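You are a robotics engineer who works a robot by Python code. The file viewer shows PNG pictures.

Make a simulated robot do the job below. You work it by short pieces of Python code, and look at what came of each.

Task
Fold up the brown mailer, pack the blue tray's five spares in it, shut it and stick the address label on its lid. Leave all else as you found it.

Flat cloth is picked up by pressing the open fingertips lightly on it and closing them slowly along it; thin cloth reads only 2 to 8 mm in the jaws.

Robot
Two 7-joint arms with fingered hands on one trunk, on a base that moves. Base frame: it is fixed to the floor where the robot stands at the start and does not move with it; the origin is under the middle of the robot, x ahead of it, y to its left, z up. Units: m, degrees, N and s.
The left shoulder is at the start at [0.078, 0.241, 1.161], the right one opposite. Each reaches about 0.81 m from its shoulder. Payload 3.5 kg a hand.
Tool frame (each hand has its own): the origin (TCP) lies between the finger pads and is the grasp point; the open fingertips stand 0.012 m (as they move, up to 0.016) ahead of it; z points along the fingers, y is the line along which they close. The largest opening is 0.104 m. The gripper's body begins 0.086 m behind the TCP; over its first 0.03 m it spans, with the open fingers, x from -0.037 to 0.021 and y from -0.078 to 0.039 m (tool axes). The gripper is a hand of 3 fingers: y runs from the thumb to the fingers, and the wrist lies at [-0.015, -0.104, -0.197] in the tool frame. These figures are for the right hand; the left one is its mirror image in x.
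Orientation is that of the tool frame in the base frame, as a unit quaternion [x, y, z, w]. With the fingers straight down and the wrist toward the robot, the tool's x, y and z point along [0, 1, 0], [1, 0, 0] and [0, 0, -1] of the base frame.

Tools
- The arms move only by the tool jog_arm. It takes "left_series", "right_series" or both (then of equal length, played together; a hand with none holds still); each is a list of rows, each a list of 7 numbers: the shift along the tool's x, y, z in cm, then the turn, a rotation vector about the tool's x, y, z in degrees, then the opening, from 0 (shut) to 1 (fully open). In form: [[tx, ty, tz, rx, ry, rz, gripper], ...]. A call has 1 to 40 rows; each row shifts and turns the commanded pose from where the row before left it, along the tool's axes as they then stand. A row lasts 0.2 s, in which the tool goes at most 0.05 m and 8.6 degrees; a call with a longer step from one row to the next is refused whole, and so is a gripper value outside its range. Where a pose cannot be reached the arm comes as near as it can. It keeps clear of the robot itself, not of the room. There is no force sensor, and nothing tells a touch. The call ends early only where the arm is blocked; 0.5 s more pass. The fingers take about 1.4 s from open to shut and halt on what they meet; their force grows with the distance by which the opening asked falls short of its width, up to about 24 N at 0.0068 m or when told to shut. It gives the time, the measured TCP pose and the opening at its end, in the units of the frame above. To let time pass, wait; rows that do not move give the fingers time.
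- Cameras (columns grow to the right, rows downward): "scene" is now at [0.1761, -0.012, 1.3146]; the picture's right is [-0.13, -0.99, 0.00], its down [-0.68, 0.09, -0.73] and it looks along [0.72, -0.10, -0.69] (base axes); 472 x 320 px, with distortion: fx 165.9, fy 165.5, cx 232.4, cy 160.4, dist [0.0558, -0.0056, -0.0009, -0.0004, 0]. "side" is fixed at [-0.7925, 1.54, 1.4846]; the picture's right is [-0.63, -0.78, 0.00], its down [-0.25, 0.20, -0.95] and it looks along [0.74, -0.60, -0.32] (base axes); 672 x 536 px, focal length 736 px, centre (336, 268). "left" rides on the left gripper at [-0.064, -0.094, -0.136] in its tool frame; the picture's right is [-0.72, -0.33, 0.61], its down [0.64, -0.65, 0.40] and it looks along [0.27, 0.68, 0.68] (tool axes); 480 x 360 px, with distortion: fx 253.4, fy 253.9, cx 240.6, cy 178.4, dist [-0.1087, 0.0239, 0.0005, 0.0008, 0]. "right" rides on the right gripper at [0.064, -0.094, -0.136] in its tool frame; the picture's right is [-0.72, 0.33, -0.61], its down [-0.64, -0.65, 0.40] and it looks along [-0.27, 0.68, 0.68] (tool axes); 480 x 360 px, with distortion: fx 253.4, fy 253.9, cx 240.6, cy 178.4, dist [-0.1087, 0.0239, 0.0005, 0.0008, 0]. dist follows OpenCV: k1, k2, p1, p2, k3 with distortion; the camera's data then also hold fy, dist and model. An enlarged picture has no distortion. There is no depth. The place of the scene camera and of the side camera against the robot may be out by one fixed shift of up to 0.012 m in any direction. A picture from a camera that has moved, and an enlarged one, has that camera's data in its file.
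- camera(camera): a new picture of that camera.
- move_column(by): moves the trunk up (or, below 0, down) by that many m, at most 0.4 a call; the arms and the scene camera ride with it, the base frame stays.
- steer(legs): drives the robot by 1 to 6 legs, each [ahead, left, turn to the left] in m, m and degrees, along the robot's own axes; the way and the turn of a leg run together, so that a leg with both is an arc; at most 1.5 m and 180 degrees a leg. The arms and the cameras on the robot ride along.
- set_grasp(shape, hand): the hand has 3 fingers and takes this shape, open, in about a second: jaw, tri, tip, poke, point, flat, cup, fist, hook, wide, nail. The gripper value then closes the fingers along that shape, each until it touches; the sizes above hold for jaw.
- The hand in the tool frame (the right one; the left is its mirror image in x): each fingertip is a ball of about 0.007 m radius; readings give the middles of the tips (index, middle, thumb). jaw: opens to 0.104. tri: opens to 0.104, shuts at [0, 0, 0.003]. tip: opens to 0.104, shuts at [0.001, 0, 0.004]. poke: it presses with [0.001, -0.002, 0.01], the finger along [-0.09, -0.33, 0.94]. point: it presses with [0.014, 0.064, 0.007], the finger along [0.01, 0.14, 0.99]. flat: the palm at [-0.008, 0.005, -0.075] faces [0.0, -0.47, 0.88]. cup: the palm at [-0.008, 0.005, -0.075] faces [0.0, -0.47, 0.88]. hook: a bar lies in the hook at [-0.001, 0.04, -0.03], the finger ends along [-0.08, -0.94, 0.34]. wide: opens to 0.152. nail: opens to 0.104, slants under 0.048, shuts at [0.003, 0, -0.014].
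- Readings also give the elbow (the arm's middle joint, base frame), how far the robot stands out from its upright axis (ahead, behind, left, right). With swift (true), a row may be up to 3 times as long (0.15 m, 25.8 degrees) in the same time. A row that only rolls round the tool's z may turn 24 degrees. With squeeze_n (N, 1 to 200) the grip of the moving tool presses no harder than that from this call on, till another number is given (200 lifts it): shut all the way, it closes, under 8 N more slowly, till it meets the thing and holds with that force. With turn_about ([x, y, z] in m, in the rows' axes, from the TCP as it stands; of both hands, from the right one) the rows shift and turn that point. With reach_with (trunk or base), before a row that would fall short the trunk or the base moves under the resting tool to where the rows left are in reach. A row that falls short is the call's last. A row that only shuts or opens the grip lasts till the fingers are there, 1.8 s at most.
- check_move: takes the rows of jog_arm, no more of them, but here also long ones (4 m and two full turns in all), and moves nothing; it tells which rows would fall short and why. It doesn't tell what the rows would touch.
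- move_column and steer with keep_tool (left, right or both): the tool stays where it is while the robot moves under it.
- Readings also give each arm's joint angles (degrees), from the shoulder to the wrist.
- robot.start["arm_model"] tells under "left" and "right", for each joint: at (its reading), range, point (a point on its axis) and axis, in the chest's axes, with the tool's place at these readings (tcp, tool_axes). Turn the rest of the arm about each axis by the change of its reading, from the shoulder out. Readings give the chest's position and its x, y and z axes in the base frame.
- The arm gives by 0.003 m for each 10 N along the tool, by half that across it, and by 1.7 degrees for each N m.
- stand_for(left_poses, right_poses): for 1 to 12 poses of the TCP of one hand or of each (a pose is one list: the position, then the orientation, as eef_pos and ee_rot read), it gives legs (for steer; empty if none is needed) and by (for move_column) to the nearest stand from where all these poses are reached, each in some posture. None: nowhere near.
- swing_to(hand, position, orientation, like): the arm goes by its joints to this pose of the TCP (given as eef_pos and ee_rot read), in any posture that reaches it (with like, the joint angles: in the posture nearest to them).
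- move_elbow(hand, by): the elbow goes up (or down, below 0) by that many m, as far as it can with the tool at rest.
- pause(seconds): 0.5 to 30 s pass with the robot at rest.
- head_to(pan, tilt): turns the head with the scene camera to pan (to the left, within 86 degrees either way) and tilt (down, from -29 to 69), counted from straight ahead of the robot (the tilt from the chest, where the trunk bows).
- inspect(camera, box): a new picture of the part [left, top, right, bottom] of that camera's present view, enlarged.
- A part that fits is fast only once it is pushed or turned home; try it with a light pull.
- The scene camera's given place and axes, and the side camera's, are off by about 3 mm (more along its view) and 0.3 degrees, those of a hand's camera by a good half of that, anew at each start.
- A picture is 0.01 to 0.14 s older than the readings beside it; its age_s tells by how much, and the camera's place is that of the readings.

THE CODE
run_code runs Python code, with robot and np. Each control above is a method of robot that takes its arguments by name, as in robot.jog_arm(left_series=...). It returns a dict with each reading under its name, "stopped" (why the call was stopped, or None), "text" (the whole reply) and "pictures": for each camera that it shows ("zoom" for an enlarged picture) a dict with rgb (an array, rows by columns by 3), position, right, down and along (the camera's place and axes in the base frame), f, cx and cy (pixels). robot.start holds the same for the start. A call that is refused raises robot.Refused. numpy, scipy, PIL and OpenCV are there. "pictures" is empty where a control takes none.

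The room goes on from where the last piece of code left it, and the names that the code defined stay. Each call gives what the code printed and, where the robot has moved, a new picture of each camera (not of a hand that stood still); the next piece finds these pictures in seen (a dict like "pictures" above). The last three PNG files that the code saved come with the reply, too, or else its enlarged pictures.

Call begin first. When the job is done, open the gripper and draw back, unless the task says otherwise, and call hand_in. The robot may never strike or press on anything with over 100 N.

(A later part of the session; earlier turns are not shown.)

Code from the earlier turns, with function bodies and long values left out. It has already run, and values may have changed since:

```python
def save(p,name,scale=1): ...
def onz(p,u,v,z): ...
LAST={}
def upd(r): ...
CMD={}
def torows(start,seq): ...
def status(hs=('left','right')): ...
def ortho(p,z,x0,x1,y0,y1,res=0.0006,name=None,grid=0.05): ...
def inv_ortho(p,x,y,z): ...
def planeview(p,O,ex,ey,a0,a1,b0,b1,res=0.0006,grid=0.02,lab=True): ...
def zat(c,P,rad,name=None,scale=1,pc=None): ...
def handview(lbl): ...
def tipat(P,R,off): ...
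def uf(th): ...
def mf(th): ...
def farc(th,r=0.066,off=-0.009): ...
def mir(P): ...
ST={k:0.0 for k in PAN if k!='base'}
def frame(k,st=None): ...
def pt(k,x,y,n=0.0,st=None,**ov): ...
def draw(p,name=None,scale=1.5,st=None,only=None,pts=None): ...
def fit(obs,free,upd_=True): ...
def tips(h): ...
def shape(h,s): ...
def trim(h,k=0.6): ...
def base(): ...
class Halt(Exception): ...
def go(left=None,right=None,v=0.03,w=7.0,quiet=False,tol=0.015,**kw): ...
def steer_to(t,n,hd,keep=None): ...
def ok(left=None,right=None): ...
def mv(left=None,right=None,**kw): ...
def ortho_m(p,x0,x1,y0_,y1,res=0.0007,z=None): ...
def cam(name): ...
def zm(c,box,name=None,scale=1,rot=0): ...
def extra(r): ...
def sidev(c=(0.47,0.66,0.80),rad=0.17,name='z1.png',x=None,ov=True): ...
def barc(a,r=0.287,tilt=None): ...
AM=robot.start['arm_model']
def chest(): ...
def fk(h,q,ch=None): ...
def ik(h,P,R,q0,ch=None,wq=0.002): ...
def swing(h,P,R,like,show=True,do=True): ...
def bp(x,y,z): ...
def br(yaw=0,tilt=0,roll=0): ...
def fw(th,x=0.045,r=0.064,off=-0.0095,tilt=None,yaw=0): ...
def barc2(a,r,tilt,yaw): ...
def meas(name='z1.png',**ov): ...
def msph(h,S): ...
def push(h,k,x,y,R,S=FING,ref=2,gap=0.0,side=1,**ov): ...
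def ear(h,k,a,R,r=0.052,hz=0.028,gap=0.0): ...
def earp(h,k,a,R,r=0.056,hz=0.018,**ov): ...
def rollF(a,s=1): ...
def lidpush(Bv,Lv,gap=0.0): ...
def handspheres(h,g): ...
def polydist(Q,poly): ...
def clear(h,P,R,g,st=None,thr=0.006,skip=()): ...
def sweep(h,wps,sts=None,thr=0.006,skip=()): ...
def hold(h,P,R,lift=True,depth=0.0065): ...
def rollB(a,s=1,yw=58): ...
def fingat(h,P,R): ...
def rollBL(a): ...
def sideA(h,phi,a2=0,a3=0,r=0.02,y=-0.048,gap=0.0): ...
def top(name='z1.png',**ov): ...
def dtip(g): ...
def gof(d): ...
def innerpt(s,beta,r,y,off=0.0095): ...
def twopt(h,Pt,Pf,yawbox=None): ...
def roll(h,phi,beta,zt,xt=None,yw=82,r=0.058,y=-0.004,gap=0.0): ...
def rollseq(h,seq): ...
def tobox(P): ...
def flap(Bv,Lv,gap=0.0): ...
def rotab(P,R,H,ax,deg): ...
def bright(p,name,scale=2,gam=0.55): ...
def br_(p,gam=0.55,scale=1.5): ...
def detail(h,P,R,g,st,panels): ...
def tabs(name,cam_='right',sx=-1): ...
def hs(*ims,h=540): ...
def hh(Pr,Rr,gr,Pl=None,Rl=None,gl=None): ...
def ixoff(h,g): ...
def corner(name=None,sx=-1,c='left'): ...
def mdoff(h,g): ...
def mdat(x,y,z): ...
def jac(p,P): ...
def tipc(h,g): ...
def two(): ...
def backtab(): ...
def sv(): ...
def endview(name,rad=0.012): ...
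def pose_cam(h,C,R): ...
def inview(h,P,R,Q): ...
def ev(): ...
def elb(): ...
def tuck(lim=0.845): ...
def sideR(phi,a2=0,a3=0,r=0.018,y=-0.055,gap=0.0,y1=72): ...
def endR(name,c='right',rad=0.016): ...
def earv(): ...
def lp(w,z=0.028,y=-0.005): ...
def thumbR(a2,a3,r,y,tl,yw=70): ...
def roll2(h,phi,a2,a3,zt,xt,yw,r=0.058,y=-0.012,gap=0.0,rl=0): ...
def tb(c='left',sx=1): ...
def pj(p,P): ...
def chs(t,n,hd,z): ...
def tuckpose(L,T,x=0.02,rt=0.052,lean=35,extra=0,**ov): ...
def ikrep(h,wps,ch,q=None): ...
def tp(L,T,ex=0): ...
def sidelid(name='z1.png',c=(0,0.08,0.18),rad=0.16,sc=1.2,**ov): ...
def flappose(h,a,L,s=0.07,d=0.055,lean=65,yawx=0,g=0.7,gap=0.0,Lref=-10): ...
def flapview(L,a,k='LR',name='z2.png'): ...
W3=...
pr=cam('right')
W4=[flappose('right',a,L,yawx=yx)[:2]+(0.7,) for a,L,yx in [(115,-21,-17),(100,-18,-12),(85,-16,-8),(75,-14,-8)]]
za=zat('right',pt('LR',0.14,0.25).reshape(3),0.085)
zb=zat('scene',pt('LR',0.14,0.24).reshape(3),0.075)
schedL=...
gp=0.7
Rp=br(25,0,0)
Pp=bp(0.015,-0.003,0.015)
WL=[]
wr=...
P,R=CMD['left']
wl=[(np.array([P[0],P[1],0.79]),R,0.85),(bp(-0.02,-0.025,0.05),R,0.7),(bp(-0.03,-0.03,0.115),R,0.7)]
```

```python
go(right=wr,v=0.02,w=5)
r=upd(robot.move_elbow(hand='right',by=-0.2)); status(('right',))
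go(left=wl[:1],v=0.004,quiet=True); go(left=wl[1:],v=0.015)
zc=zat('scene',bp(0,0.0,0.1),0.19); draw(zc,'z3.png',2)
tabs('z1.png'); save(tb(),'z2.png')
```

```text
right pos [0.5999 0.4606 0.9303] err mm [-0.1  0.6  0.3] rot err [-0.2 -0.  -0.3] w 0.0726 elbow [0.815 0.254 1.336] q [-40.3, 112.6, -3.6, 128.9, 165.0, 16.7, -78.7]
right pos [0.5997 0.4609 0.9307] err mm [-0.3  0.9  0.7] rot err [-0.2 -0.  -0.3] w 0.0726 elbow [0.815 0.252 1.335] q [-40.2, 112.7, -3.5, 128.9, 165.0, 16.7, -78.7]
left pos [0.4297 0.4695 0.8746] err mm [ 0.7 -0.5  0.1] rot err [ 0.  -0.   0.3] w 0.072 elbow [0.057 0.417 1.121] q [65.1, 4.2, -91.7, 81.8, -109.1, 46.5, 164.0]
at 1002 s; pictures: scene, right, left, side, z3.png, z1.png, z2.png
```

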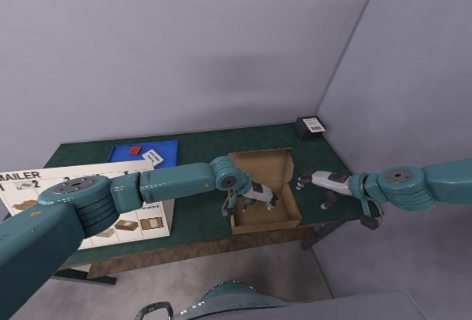

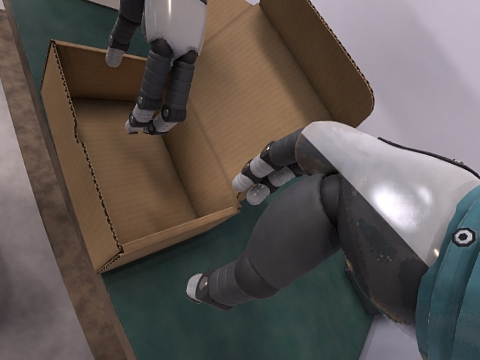

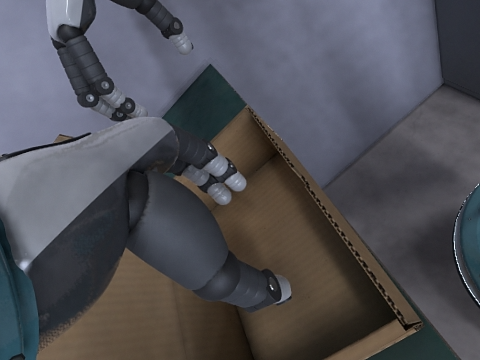

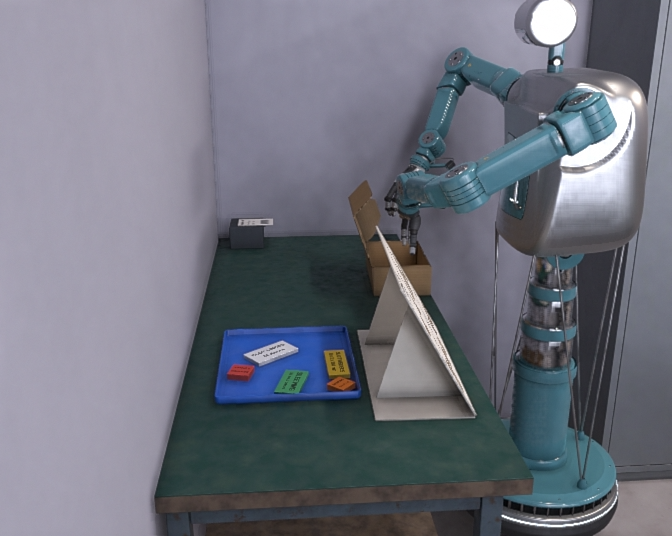

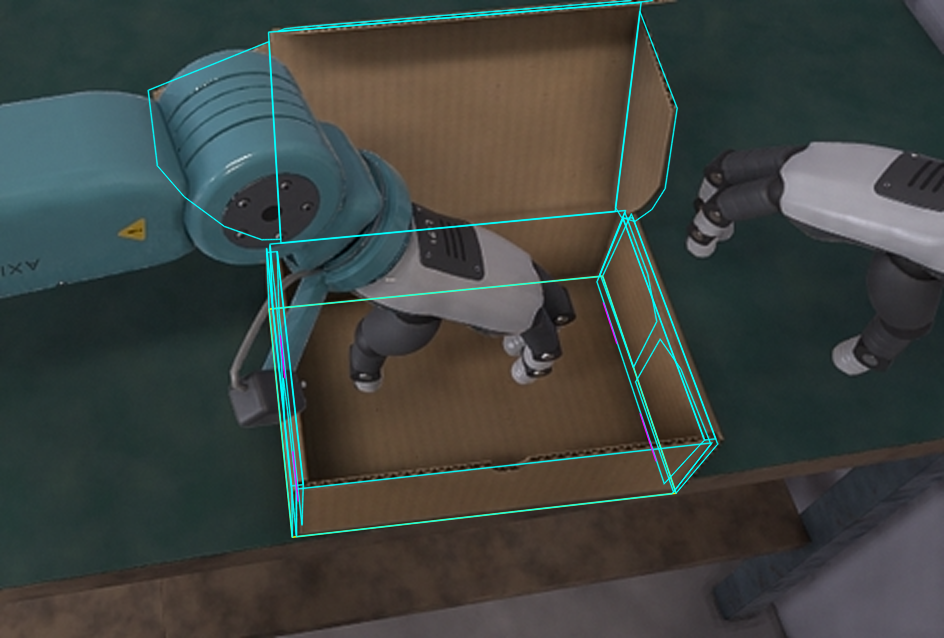

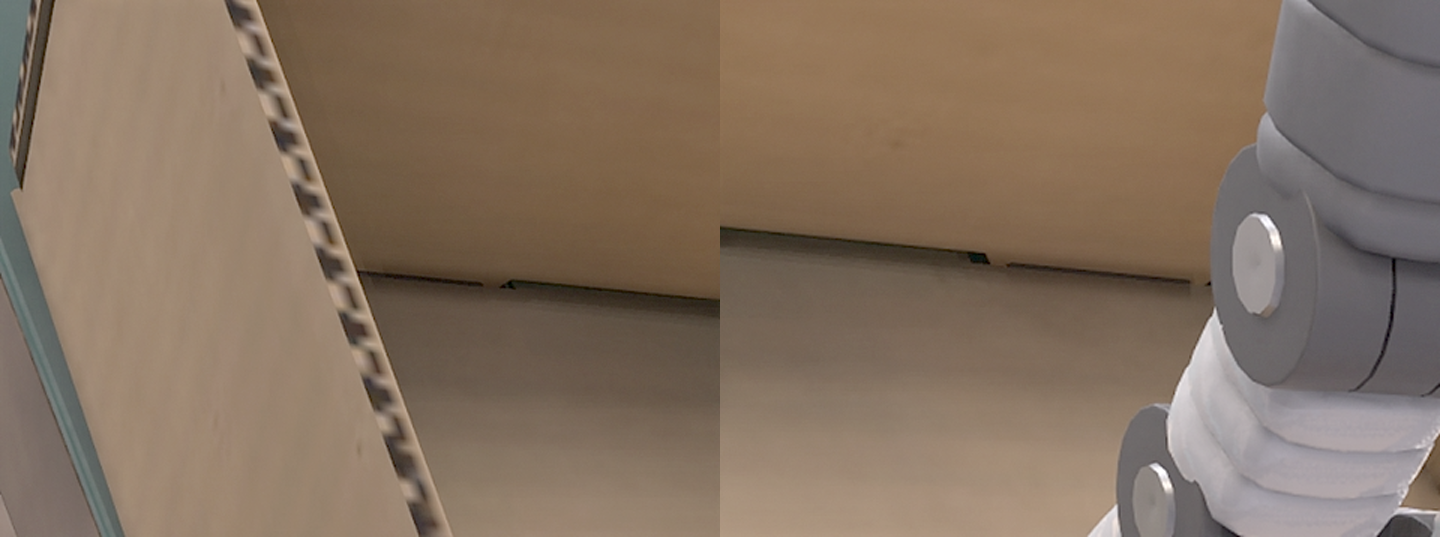

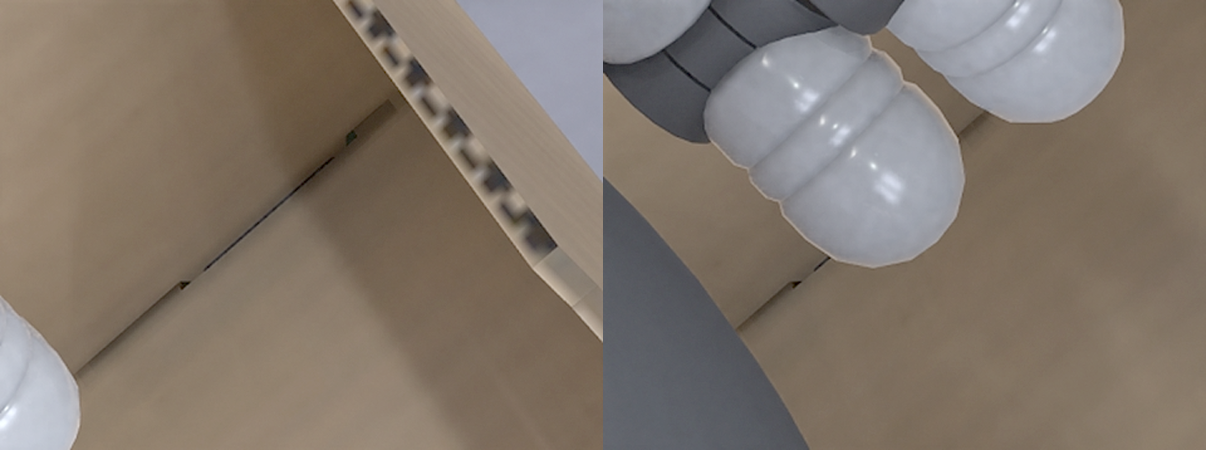

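```python
steer_to(0.297,-0.03,0)
steer_to(0.10,-0.18,0)
status()
b=base(); print(b,LAST['stands out'])
# targets relative to robot
def rel(dt,dn,z): return np.array([b[0]+dt,b[1]+dn,z])
swing('right',rel(0.25,0.40,0.93),br(25,5,0),[20,20,-10,110,30,-80,10],do=False)
swing('left',rel(-0.12,0.40,0.98),br(-25,10,-10),[20,15,-10,110,30,-80,10],do=False)
```

```text
base [ 0.295  -0.0251  0.    ] None []
base [ 0.0994 -0.1861 -0.1   ] None []
left pos [0.2327 0.1828 0.8728] err mm [0. 0. 0.] rot err [0. 0. 0.] w 0.075 elbow [-0.135  0.13   1.126] q [65.0, 4.3, -91.7, 81.7, -109.0, 46.5, 163.8]
right pos [0.4042 0.1742 0.9304] err mm [0. 0. 0.] rot err [0. 0. 0.] w 0.0726 elbow [ 0.616 -0.034  1.335] q [-39.9, 112.7, -3.8, 129.0, 165.0, 16.6, -78.6]
[ 0.0994 -0.1861 -0.1   ] [0.429, 0.24, 0.303, 0.595]
target q [ -2.  31.  -1. 130.  36. -75.  -1.] err 0.001
0.0 thumb [0.436 0.124 0.925] finger [0.372 0.225 0.935] elbow [ 0.616 -0.036  1.334] wrist [0.482 0.081 1.118]
0.17 thumb [0.39  0.122 0.945] finger [0.317 0.211 0.978] elbow [ 0.635 -0.085  1.291] wrist [0.487 0.076 1.117]
0.33 thumb [0.365 0.112 0.953] finger [0.284 0.188 0.998] elbow [ 0.638 -0.125  1.236] wrist [0.484 0.074 1.113]
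0.5 thumb [0.358 0.108 0.947] finger [0.27  0.177 0.99 ] elbow [ 0.623 -0.151  1.174] wrist [0.474 0.076 1.11 ]
0.67 thumb [0.362 0.118 0.933] finger [0.273 0.191 0.966] elbow [ 0.593 -0.162  1.112] wrist [0.458 0.083 1.107]
0.83 thumb [0.369 0.139 0.923] finger [0.292 0.228 0.944] elbow [ 0.549 -0.156  1.056] wrist [0.437 0.094 1.109]
1.0 thumb [0.373 0.159 0.925] finger [0.326 0.269 0.935] elbow [ 0.493 -0.138  1.012] wrist [0.411 0.108 1.117]
target q [  9.  19. -14. 135.  30. -84.   9.] err 0.0
0.0 thumb [0.172 0.185 0.873] finger [0.292 0.181 0.873] elbow [-0.137  0.13   1.121] wrist [0.129 0.202 1.071]
0.17 thumb [0.277 0.15  0.969] finger [0.369 0.145 1.046] elbow [-0.15   0.106  1.086] wrist [0.119 0.184 1.092]
0.33 thumb [0.289 0.202 1.084] finger [0.329 0.222 1.195] elbow [-0.165  0.076  1.054] wrist [0.09  0.176 1.112]
0.5 thumb [0.214 0.284 1.122] finger [0.218 0.332 1.232] elbow [-0.181  0.042  1.027] wrist [0.046 0.172 1.128]
0.67 thumb [0.112 0.313 1.075] finger [0.106 0.391 1.166] elbow [-0.198  0.003  1.006] wrist [-0.01   0.163  1.138]
0.83 thumb [0.025 0.261 1.007] finger [0.037 0.366 1.065] elbow [-0.215 -0.04   0.992] wrist [-0.07   0.145  1.144]
1.0 thumb [-0.047  0.161  0.97 ] finger [0.006 0.267 0.99 ] elbow [-0.234 -0.085  0.986] wrist [-0.126  0.115  1.151]
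at 1005 s; pictures: scene, right, left, side
```

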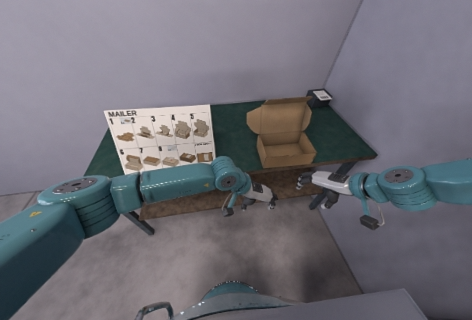

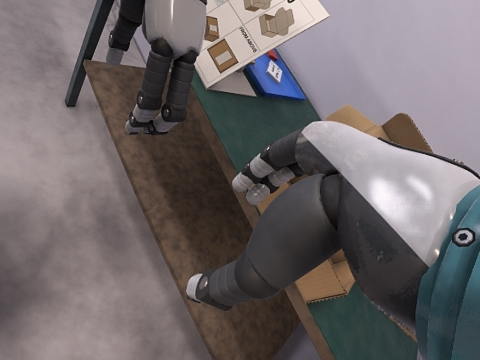

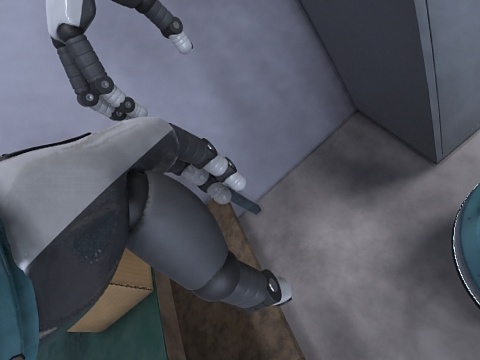

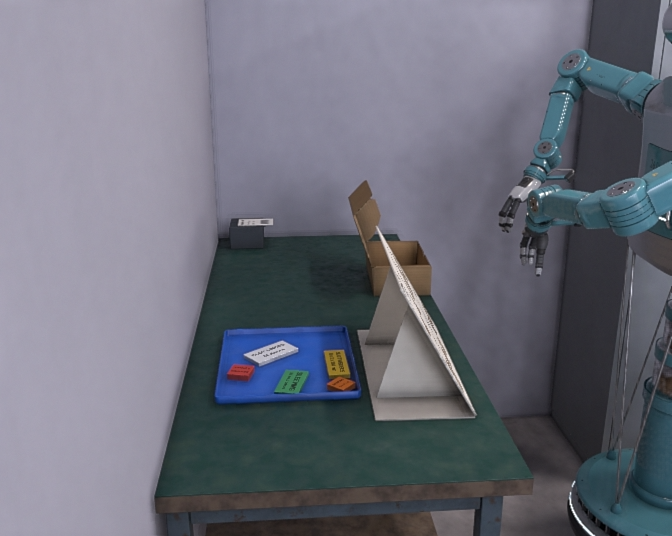

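```python
steer_to(-0.10,-0.18,0)
b=base()
P,R=CMD['right']
w=[(P+np.array([0.07,0.03,0]),R,0.7)]
if ok(right=w): go(right=w,v=0.03)
swing('left',rel(-0.14,0.42,0.97),br(-20,10,-10),[20,15,-10,110,30,-80,10])
swing('right',rel(0.25,0.42,0.93),br(25,5,0),[10,15,-5,120,30,-80,0])
```

```text
base [-0.0973 -0.1758  0.1   ] None []
right pos [0.2766 0.2102 0.9292] err mm [-1.3 -0.6 -0.9] rot err [0. 0. 0.] w 0.0726 elbow [ 0.43  -0.051  1.327] q [-30.5, 108.1, -10.1, 115.5, 155.3, -0.3, -71.8]
target q [  9.  18. -12. 131.  29. -81.   9.] err 0.0
0.0 thumb [-0.023  0.192  0.874] finger [0.097 0.188 0.873] elbow [-0.332  0.137  1.12 ] wrist [-0.067  0.209  1.071]
0.17 thumb [0.08  0.162 0.969] finger [0.172 0.158 1.045] elbow [-0.346  0.113  1.085] wrist [-0.078  0.194  1.092]
0.33 thumb [0.09  0.219 1.081] finger [0.131 0.239 1.193] elbow [-0.36   0.084  1.053] wrist [-0.108  0.19   1.112]
0.5 thumb [0.012 0.305 1.119] finger [0.015 0.352 1.229] elbow [-0.376  0.05   1.027] wrist [-0.154  0.189  1.125]
0.67 thumb [-0.097  0.338  1.071] finger [-0.105  0.415  1.162] elbow [-0.393  0.011  1.006] wrist [-0.212  0.183  1.132]
0.83 thumb [-0.187  0.289  1.   ] finger [-0.182  0.393  1.059] elbow [-0.41  -0.032  0.992] wrist [-0.274  0.166  1.136]
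1.0 thumb [-0.259  0.189  0.96 ] finger [-0.215  0.299  0.98 ] elbow [-0.428 -0.076  0.985] wrist [-0.334  0.136  1.141]
None []
left pos [-0.2378  0.2448  0.9688] err mm [-0.5  0.6 -1.2] rot err [ 0.1  0.2 -0.1] w 0.0751 elbow [-0.433 -0.075  0.989] q [9.4, 19.5, -12.2, 131.0, 29.3, -80.7, 9.7]
target q [  3.  24.   2. 126.  34. -80.  -7.] err 0.0
0.0 thumb [0.31  0.161 0.925] finger [0.245 0.261 0.935] elbow [ 0.431 -0.053  1.326] wrist [0.356 0.118 1.118]
0.17 thumb [0.259 0.146 0.925] finger [0.182 0.235 0.951] elbow [ 0.444 -0.094  1.271] wrist [0.345 0.109 1.106]
0.33 thumb [0.225 0.135 0.923] finger [0.139 0.213 0.955] elbow [ 0.439 -0.124  1.208] wrist [0.326 0.107 1.096]
0.5 thumb [0.204 0.137 0.916] finger [0.114 0.209 0.947] elbow [ 0.417 -0.14   1.142] wrist [0.302 0.11  1.092]
0.67 thumb [0.193 0.151 0.911] finger [0.104 0.228 0.935] elbow [ 0.379 -0.141  1.081] wrist [0.274 0.118 1.093]
0.83 thumb [0.186 0.172 0.913] finger [0.11  0.264 0.93 ] elbow [ 0.327 -0.129  1.03 ] wrist [0.244 0.128 1.102]
1.0 thumb [0.176 0.189 0.925] finger [0.129 0.299 0.935] elbow [ 0.265 -0.107  0.993] wrist [0.214 0.139 1.117]
None []
right pos [0.1534 0.244  0.9301] err mm [ 0.7 -0.2  0.1] rot err [-0.2  0.1  0.2] w 0.0726 elbow [ 0.262 -0.11   0.993] q [3.0, 23.3, 1.9, 125.9, 34.0, -80.2, -7.8]
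at 1016 s; pictures: scene, right, left, side
```

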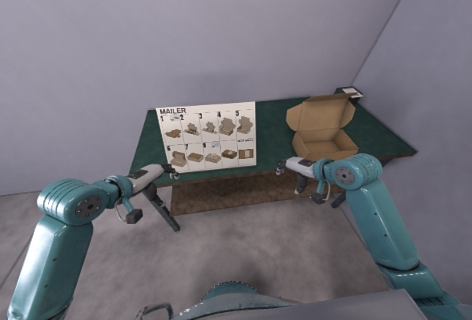

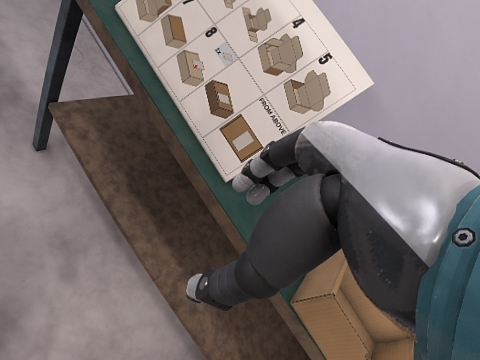

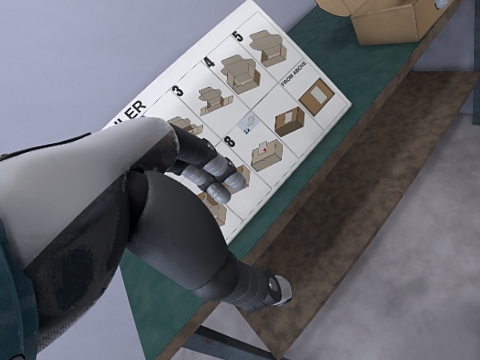

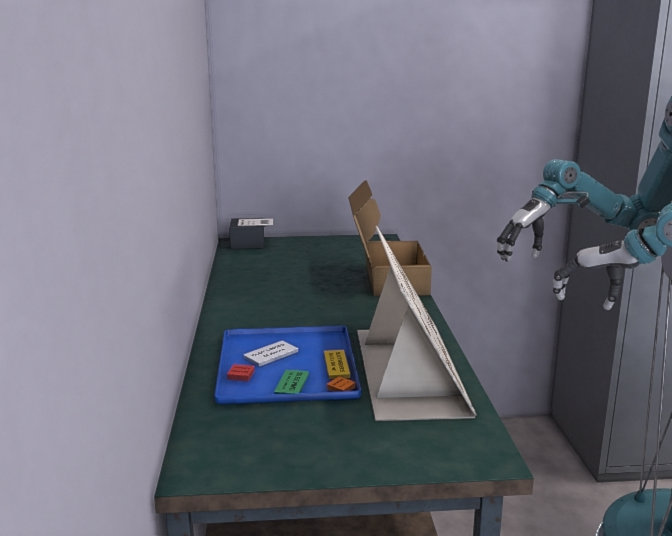

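```python
upd(robot.head_to(pan=55,tilt=35)); p1=cam('scene'); save(p1,'z1.png',2)
upd(robot.head_to(pan=86,tilt=30)); p2=cam('scene'); save(p2,'z2.png',2)
save(ortho(p1,0.0,-2.2,0.2,-0.8,1.3,0.003,None,0.2),'z3.png')
upd(robot.head_to(pan=-8,tilt=50))
```

```text
at 1021 s; pictures: scene, side, z1.png, z2.png, z3.png
```

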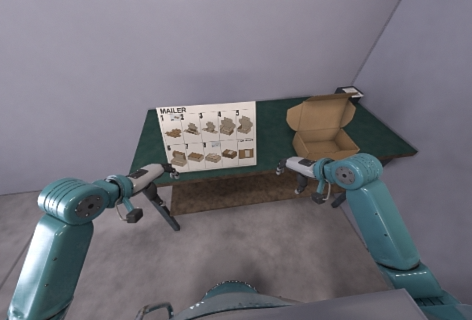

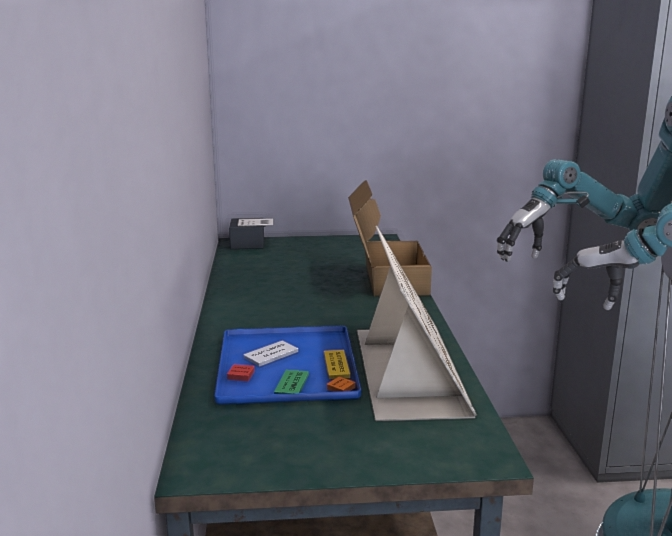

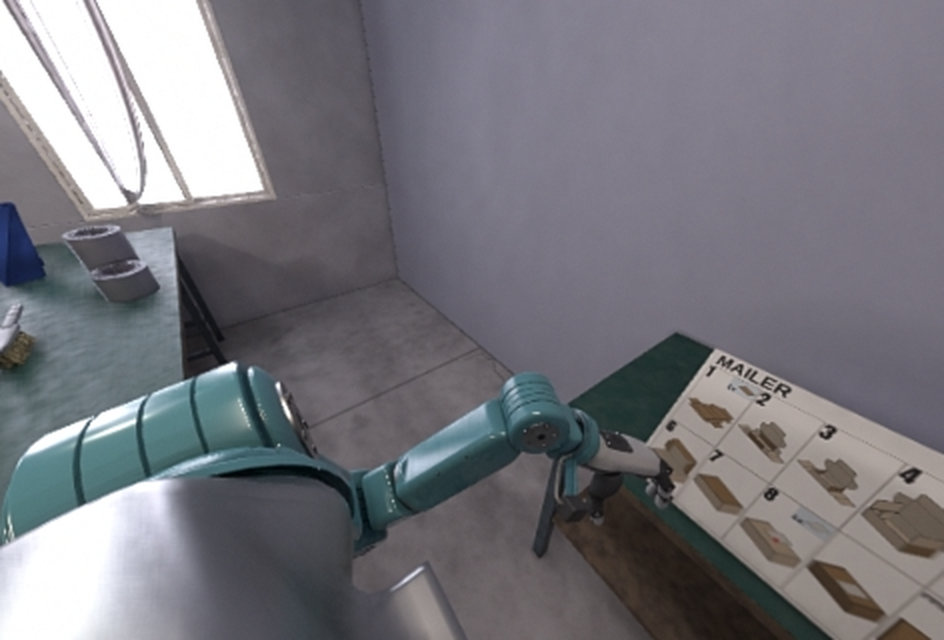

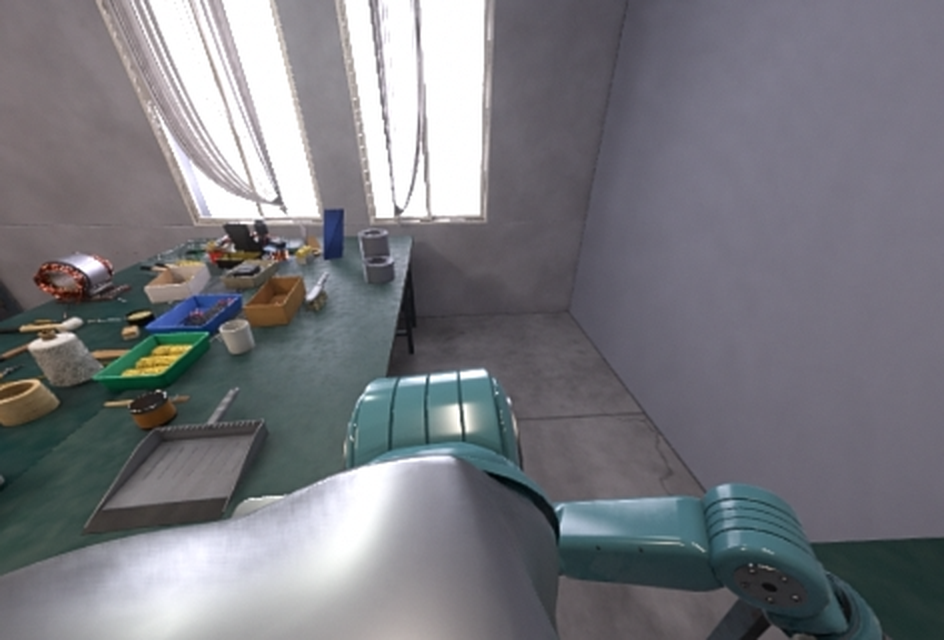

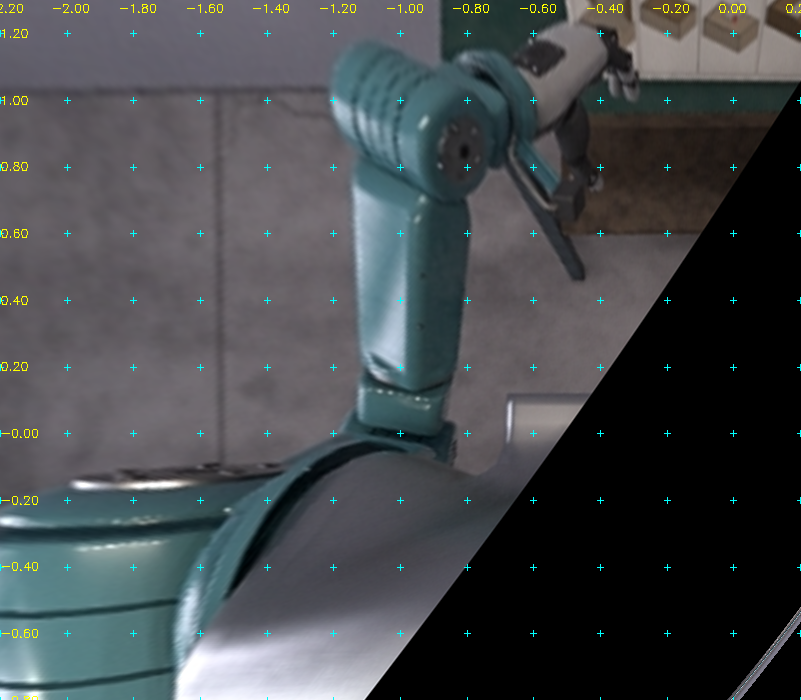

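```python
print(p2['position'])
print('leg foot',onz(p2,411/2,353/2,0.0), 'wall corner',onz(p2,569/2,311/2,0.0))
for z in (0.75,0.8,0.85,0.9):
    print(z,[np.round(onz(p2,u/2,v/2,z)[:2],3).tolist() for u,v in [(412,237),(388,368),(400,300)]],[np.round(onz(p1,u/2,v/2,z)[:2],3).tolist() for u,v in [(172,227),(183,378)]])
save(ortho(p2,0.8,-2.4,0.0,-1.2,0.6,0.0025,None,0.2),'z3.png')
```

```text
[-0.1923 -0.1149  1.4463]
leg foot [-2.239  -0.3677  0.    ] wall corner [-2.7986  1.0289  0.    ]
0.75 [[-2.661, -0.327], [-1.097, -0.307], [-1.611, -0.317]] [[-2.696, -0.324], [-1.202, -0.311]]
0.8 [[-2.484, -0.312], [-1.032, -0.294], [-1.51, -0.302]] [[-2.513, -0.305], [-1.128, -0.293]]
0.85 [[-2.306, -0.296], [-0.967, -0.28], [-1.408, -0.288]] [[-2.329, -0.286], [-1.053, -0.275]]
0.9 [[-2.129, -0.281], [-0.902, -0.266], [-1.306, -0.273]] [[-2.146, -0.267], [-0.978, -0.258]]
at 1021 s; pictures: z3.png
```

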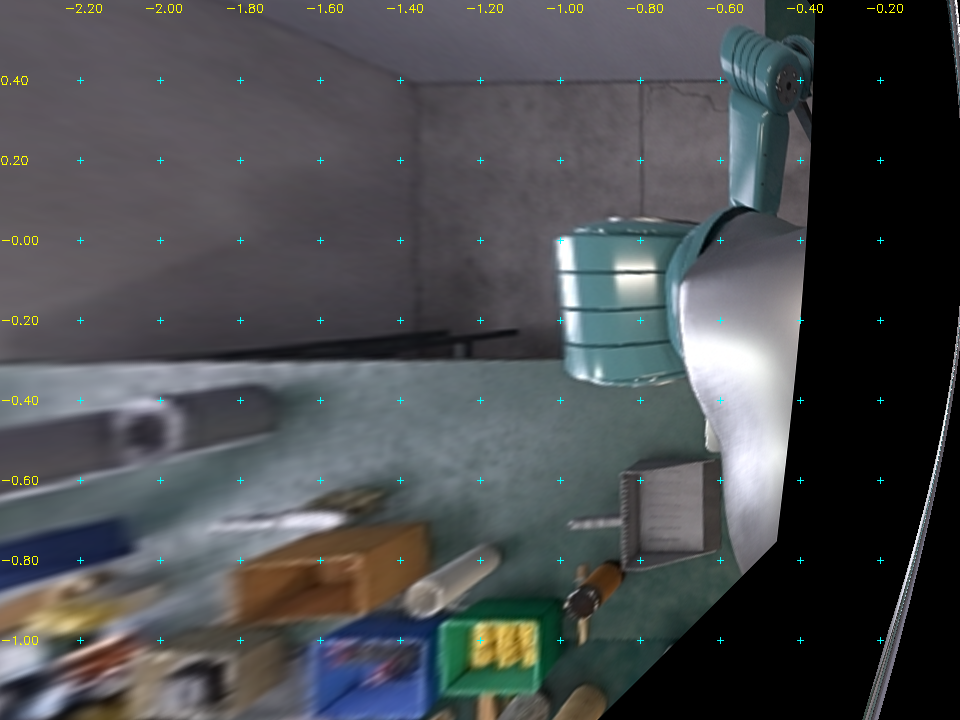

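```python
steer_to(0.33,-0.01,0)
w=[(bp(0.03,-0.03,0.14),Rp,gp)]
print(sweep('right',w)); assert ok(right=w)
go(right=w,v=0.025)
steer_to(0.33,0.07,0,keep='right')
status()
w=[(bp(0.015,-0.003,0.11),Rp,gp),(bp(0.015,-0.003,0.035),Rp,gp)]
print(sweep('right',w)); ikrep('right',w+[(Pp,Rp)],None); print(ok(right=w))
zc=zat('scene',bp(0,0.0,0.1),0.19); draw(zc,'z3.png',2)
```

```text
base [ 0.3212 -0.0135 -0.9   ] None []
sweep right {}
{}
right pos [0.4889 0.4669 0.9002] err mm [-0.  -1.2  0.7] rot err [-0.2 -0.1 -0.2] w 0.0726 elbow [0.622 0.131 0.99 ] q [18.8, 12.7, -15.0, 108.6, 19.7, -81.4, -2.9]
base [0.3304 0.0732 0.    ] None []
left pos [0.1886 0.4916 0.97  ] err mm [0. 0. 0.] rot err [0. 0. 0.] w 0.0751 elbow [-0.007  0.169  0.987] q [9.4, 19.5, -12.3, 130.9, 29.2, -80.6, 9.7]
right pos [0.4891 0.4669 0.8999] err mm [0. 0. 0.] rot err [0. 0. 0.] w 0.0726 elbow [0.64  0.147 0.976] q [3.9, 14.8, -14.5, 126.8, 16.2, -84.3, 0.5]
sweep right {}
{}
   [  7  12 -17 117  14 -78   0] 0.0002 elb [0.625 0.159 0.975] wr [0.53  0.405 1.067]
   [  3  12 -18 105  13 -63  -3] 0.0003 elb [0.622 0.142 0.973] wr [0.53  0.405 0.992]
   [  3  12 -18 101  13 -59  -4] 0.0001 elb [0.621 0.141 0.972] wr [0.53  0.405 0.972]
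True
at 1028 s; pictures: scene, right, left, side, z3.png
```

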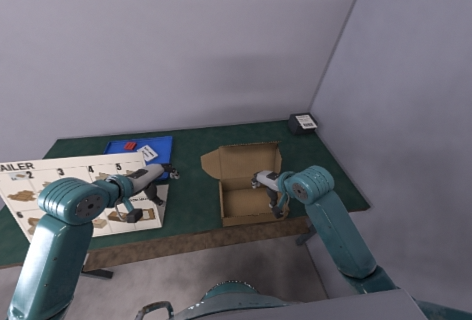

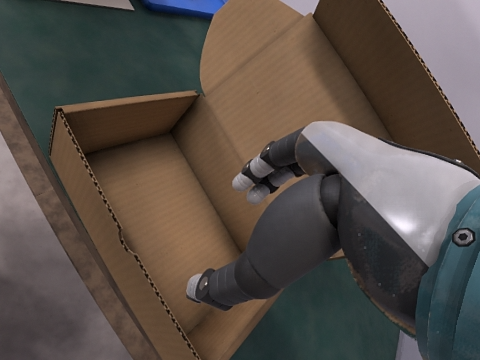

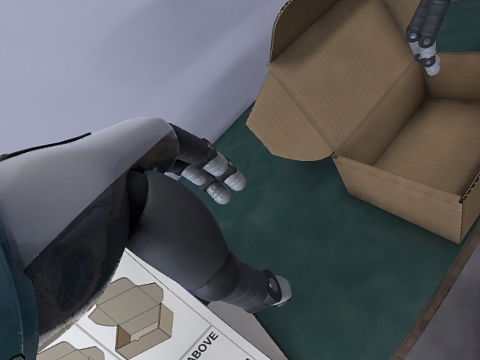

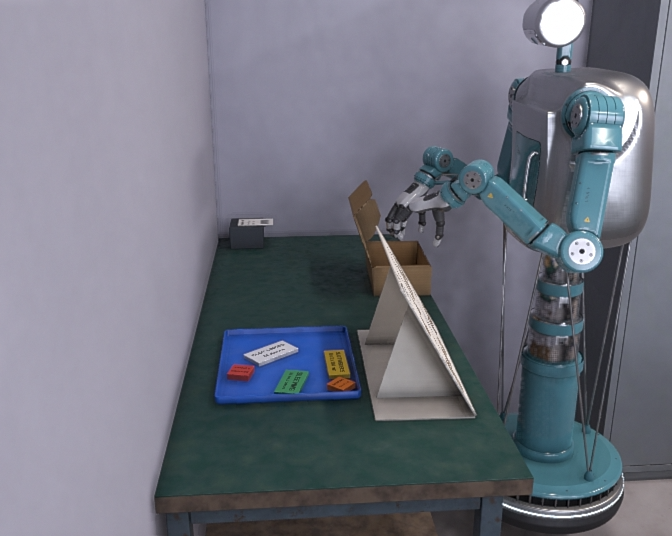

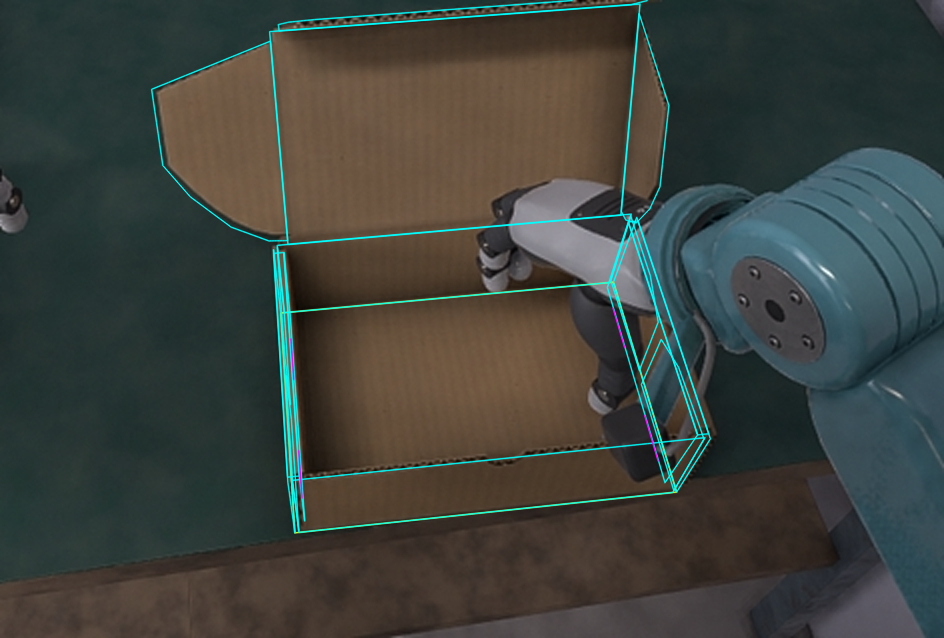

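```python
ST['x']+=0.001
go(right=w,v=0.015,quiet=True)
hold('right',Pp[:2],Rp,lift=False,depth=0.0085)
WL=[flappose('left',a,L,gap=gap+(0.003 if a==0 else 0),yawx=yx,lean=52)[:2]+(0.7,) for a,L,gap,yx in schedL]
P0,R0,_=WL[0]
wl=[(np.array([0.22,0.52,0.985]),R0,0.7),(P0+np.array([-0.035,0,0.045]),R0,0.7),(P0+np.array([-0.028,0,0.02]),R0,0.7),(P0,R0,0.7,0.01)]
print(sweep('left',wl,thr=0.02)); ikrep('left',wl,None); print(ok(left=wl))
```

```text
tips z [0.7703 0.771  0.7705] err [-2.1  2.6  7.9]
sweep left {'LL': (3.8, 'ix0', 22), 'sign': (6.3, 'cuff', 24)}
{'LL': (3.8, 'ix0', 22), 'sign': (6.3, 'cuff', 24)}
   [ 15   7   2 114  47 -87  35] 0.0005 elb [0.052 0.201 0.981] wr [0.053 0.447 1.115]
   [ 26   2  -3  93  42 -78  30] 0.0005 elb [0.08  0.254 0.999] wr [0.096 0.52  1.085]
   [ 24   1  -4  89  42 -74  27] 0.0001 elb [0.085 0.248 0.996] wr [0.103 0.52  1.06 ]
   [ 24  -2  -6  86  39 -69  26] 0.0001 elb [0.1   0.245 0.995] wr [0.131 0.52  1.04 ]
True
at 1033 s; pictures: scene, right, side
```

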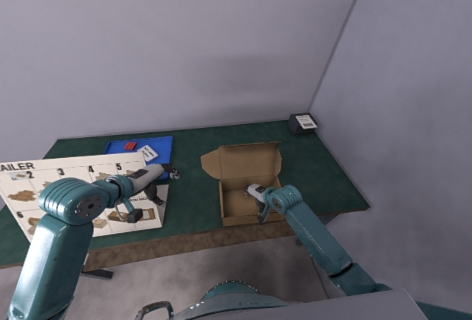

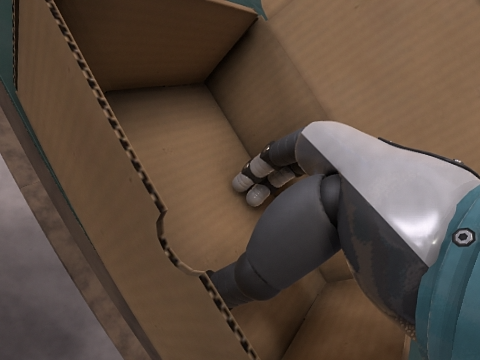

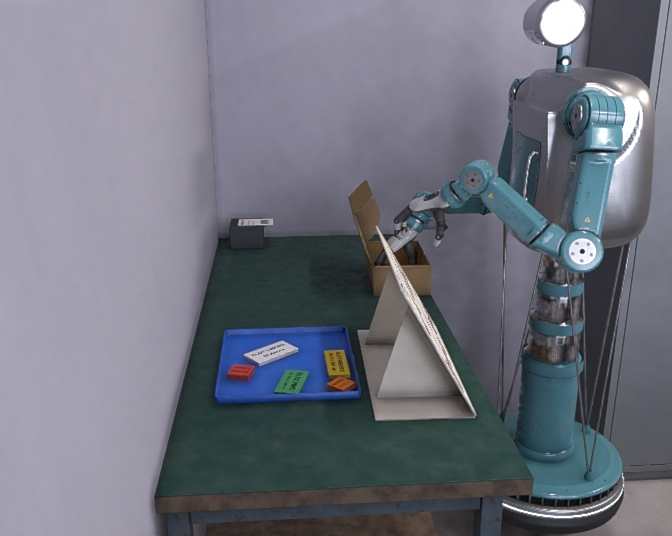

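```python
ey=frame('L')[0][:,1]; en=frame('L')[0][:,2]
for opt in ([(np.array([0.265,0.53,1.01]),R0,0.7),(P0+ey*0.075-en*0.002+np.array([-0.008,0,0]),R0,0.7),(P0+ey*0.03-en*0.002+np.array([-0.004,0,0]),R0,0.7),(P0,R0,0.7,0.01)],
            [(np.array([0.25,0.52,0.97]),R0,0.7),(P0+np.array([-0.03,-0.03,0.03]),R0,0.7),(P0+np.array([-0.03,-0.005,0.03]),R0,0.7),(P0,R0,0.7,0.01)]):
    print(sweep('left',opt,thr=0.03))
```

```text
sweep left {'LL': (8.6, 'md0', 20), 'sign': (19.0, 'cuff', 26)}
{'LL': (8.6, 'md0', 20), 'sign': (19.0, 'cuff', 26)}
sweep left {'LL': (-1.1, 'ix0', 20), 'sign': (12.6, 'cuff', 21)}
{'LL': (-1.1, 'ix0', 20), 'sign': (12.6, 'cuff', 21)}
at 1033 s; pictures: none, as the robot has not moved
```

```python
wl=[(np.array([0.265,0.53,1.01]),R0,0.7),(P0+ey*0.075-en*0.002+np.array([-0.008,0,0]),R0,0.7),(P0+ey*0.03-en*0.002+np.array([-0.004,0,0]),R0,0.7),(P0,R0,0.7,0.01)]
assert ok(left=wl)
go(left=wl,v=0.02); trim('left'); status()
flapview(-20,0,'LL')
pl=cam('left'); draw(pl,'z3.png',2,only=['L','T','LL'])
```

```text
left pos [0.2969 0.5911 0.9134] err mm [-1.  -1.5  2.6] rot err [ 0.1 -0.1  0.1] w 0.0751 elbow [0.035 0.256 1.007] q [27.2, 11.9, -22.6, 86.1, 49.4, -58.9, 38.2]
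left pos [0.2969 0.5911 0.9134] err mm [-0.4 -0.6  1.1] rot err [ 0.1 -0.   0.1] w 0.0751 elbow [0.035 0.256 1.007] q [27.2, 11.9, -22.6, 86.1, 49.4, -58.9, 38.2]
right pos [0.4726 0.4982 0.7744] err mm [-2.2  2.7  8.4] rot err [ 0.4  0.2 -0.3] w 0.0716 elbow [0.627 0.145 0.975] q [4.3, 12.8, -19.7, 99.8, 13.2, -57.6, -1.8]
at 1038 s; pictures: scene, left, side, z2.png, z1.png, z3.png
```

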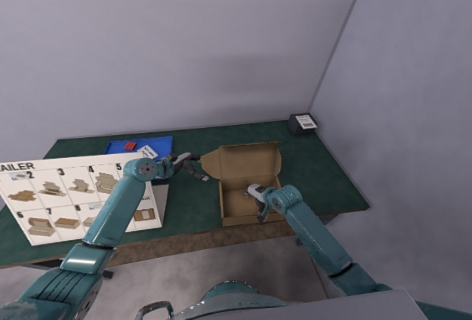

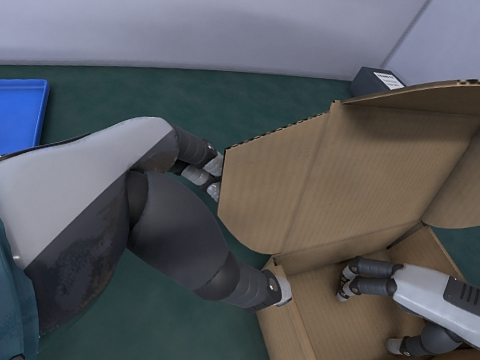

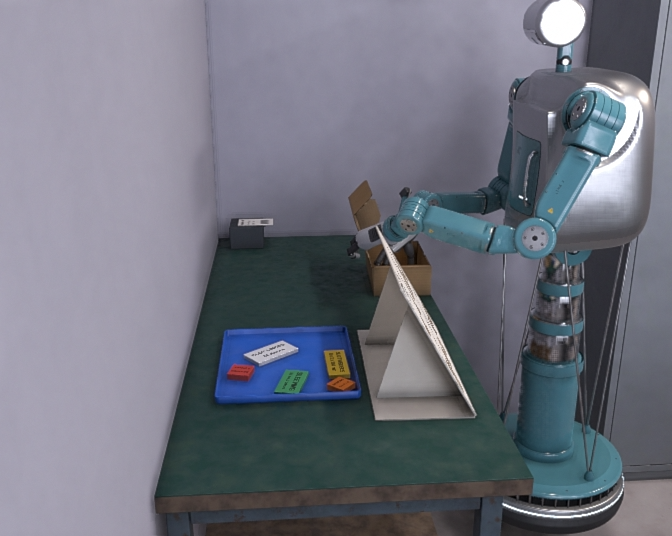

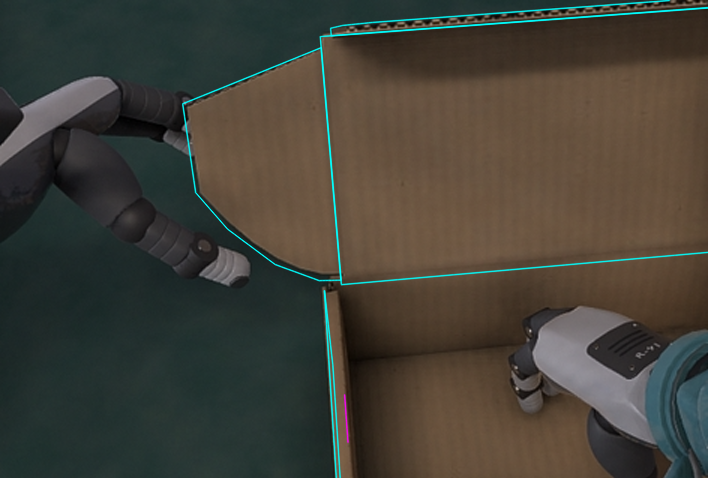

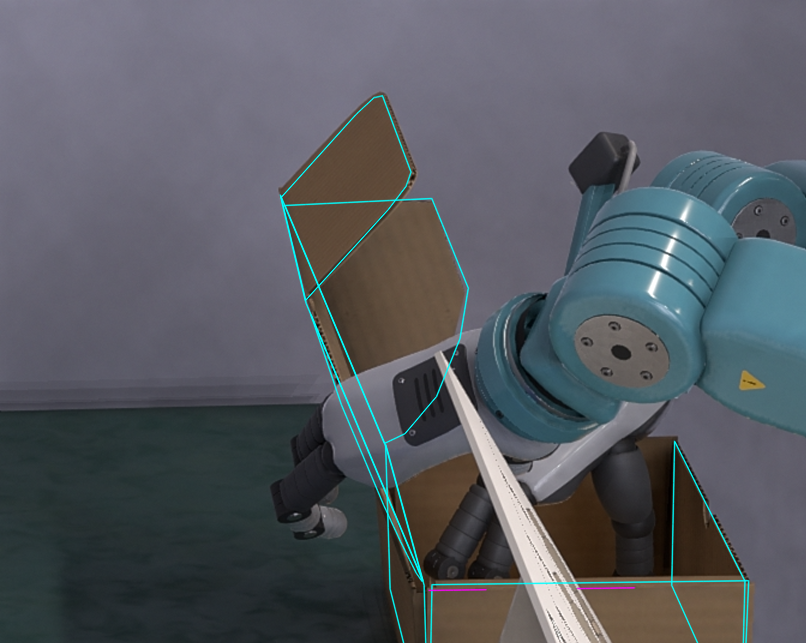

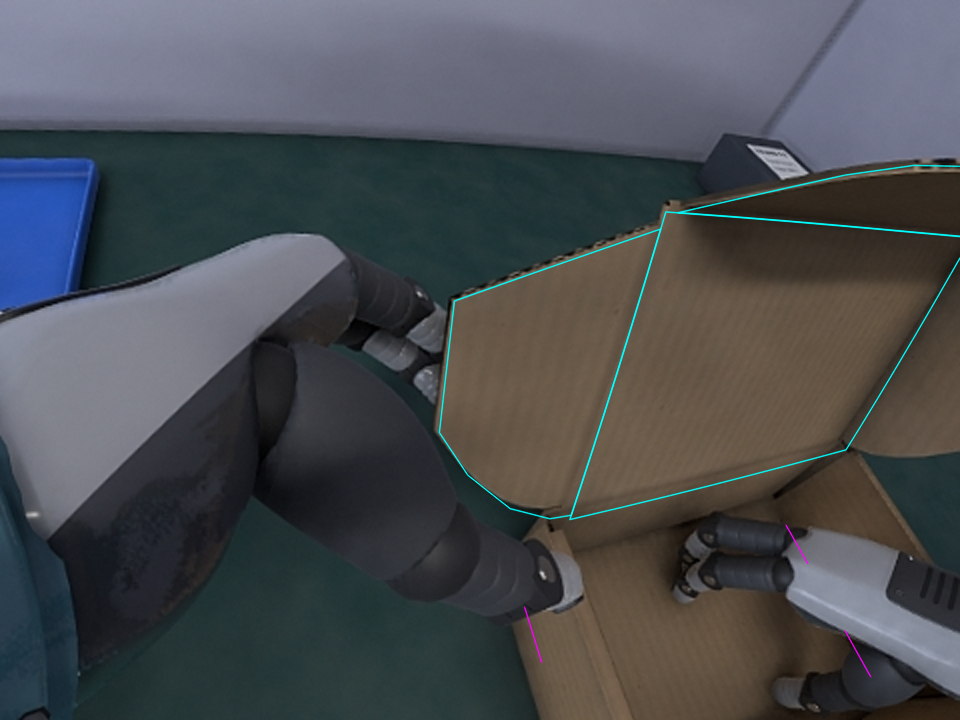

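```python
assert ok(left=WL[1:])
go(left=WL[1:7],v=0.008,w=3); status()
flapview(4,60,'LL')
pl=cam('left'); draw(pl,'z3.png',2,st=dict(ST,L=4,LL=60),only=['L','T','LL'])
```

```text
left pos [0.3109 0.4999 0.9238] err mm [-0.8  1.  -0.7] rot err [0.1 0.1 0.5] w 0.0741 elbow [0.023 0.186 0.984] q [12.4, 14.7, -23.6, 109.8, 40.2, -62.7, 49.1]
left pos [0.3109 0.4999 0.9238] err mm [-0.8  1.  -0.7] rot err [0.1 0.1 0.5] w 0.0741 elbow [0.023 0.186 0.984] q [12.4, 14.7, -23.6, 109.8, 40.2, -62.7, 49.1]
right pos [0.4724 0.4984 0.7743] err mm [-2.4  2.9  8.3] rot err [ 0.4  0.2 -0.2] w 0.0709 elbow [0.628 0.144 0.975] q [4.3, 12.8, -19.7, 99.8, 13.3, -57.5, -1.9]
at 1042 s; pictures: scene, left, side, z2.png, z1.png, z3.png
```

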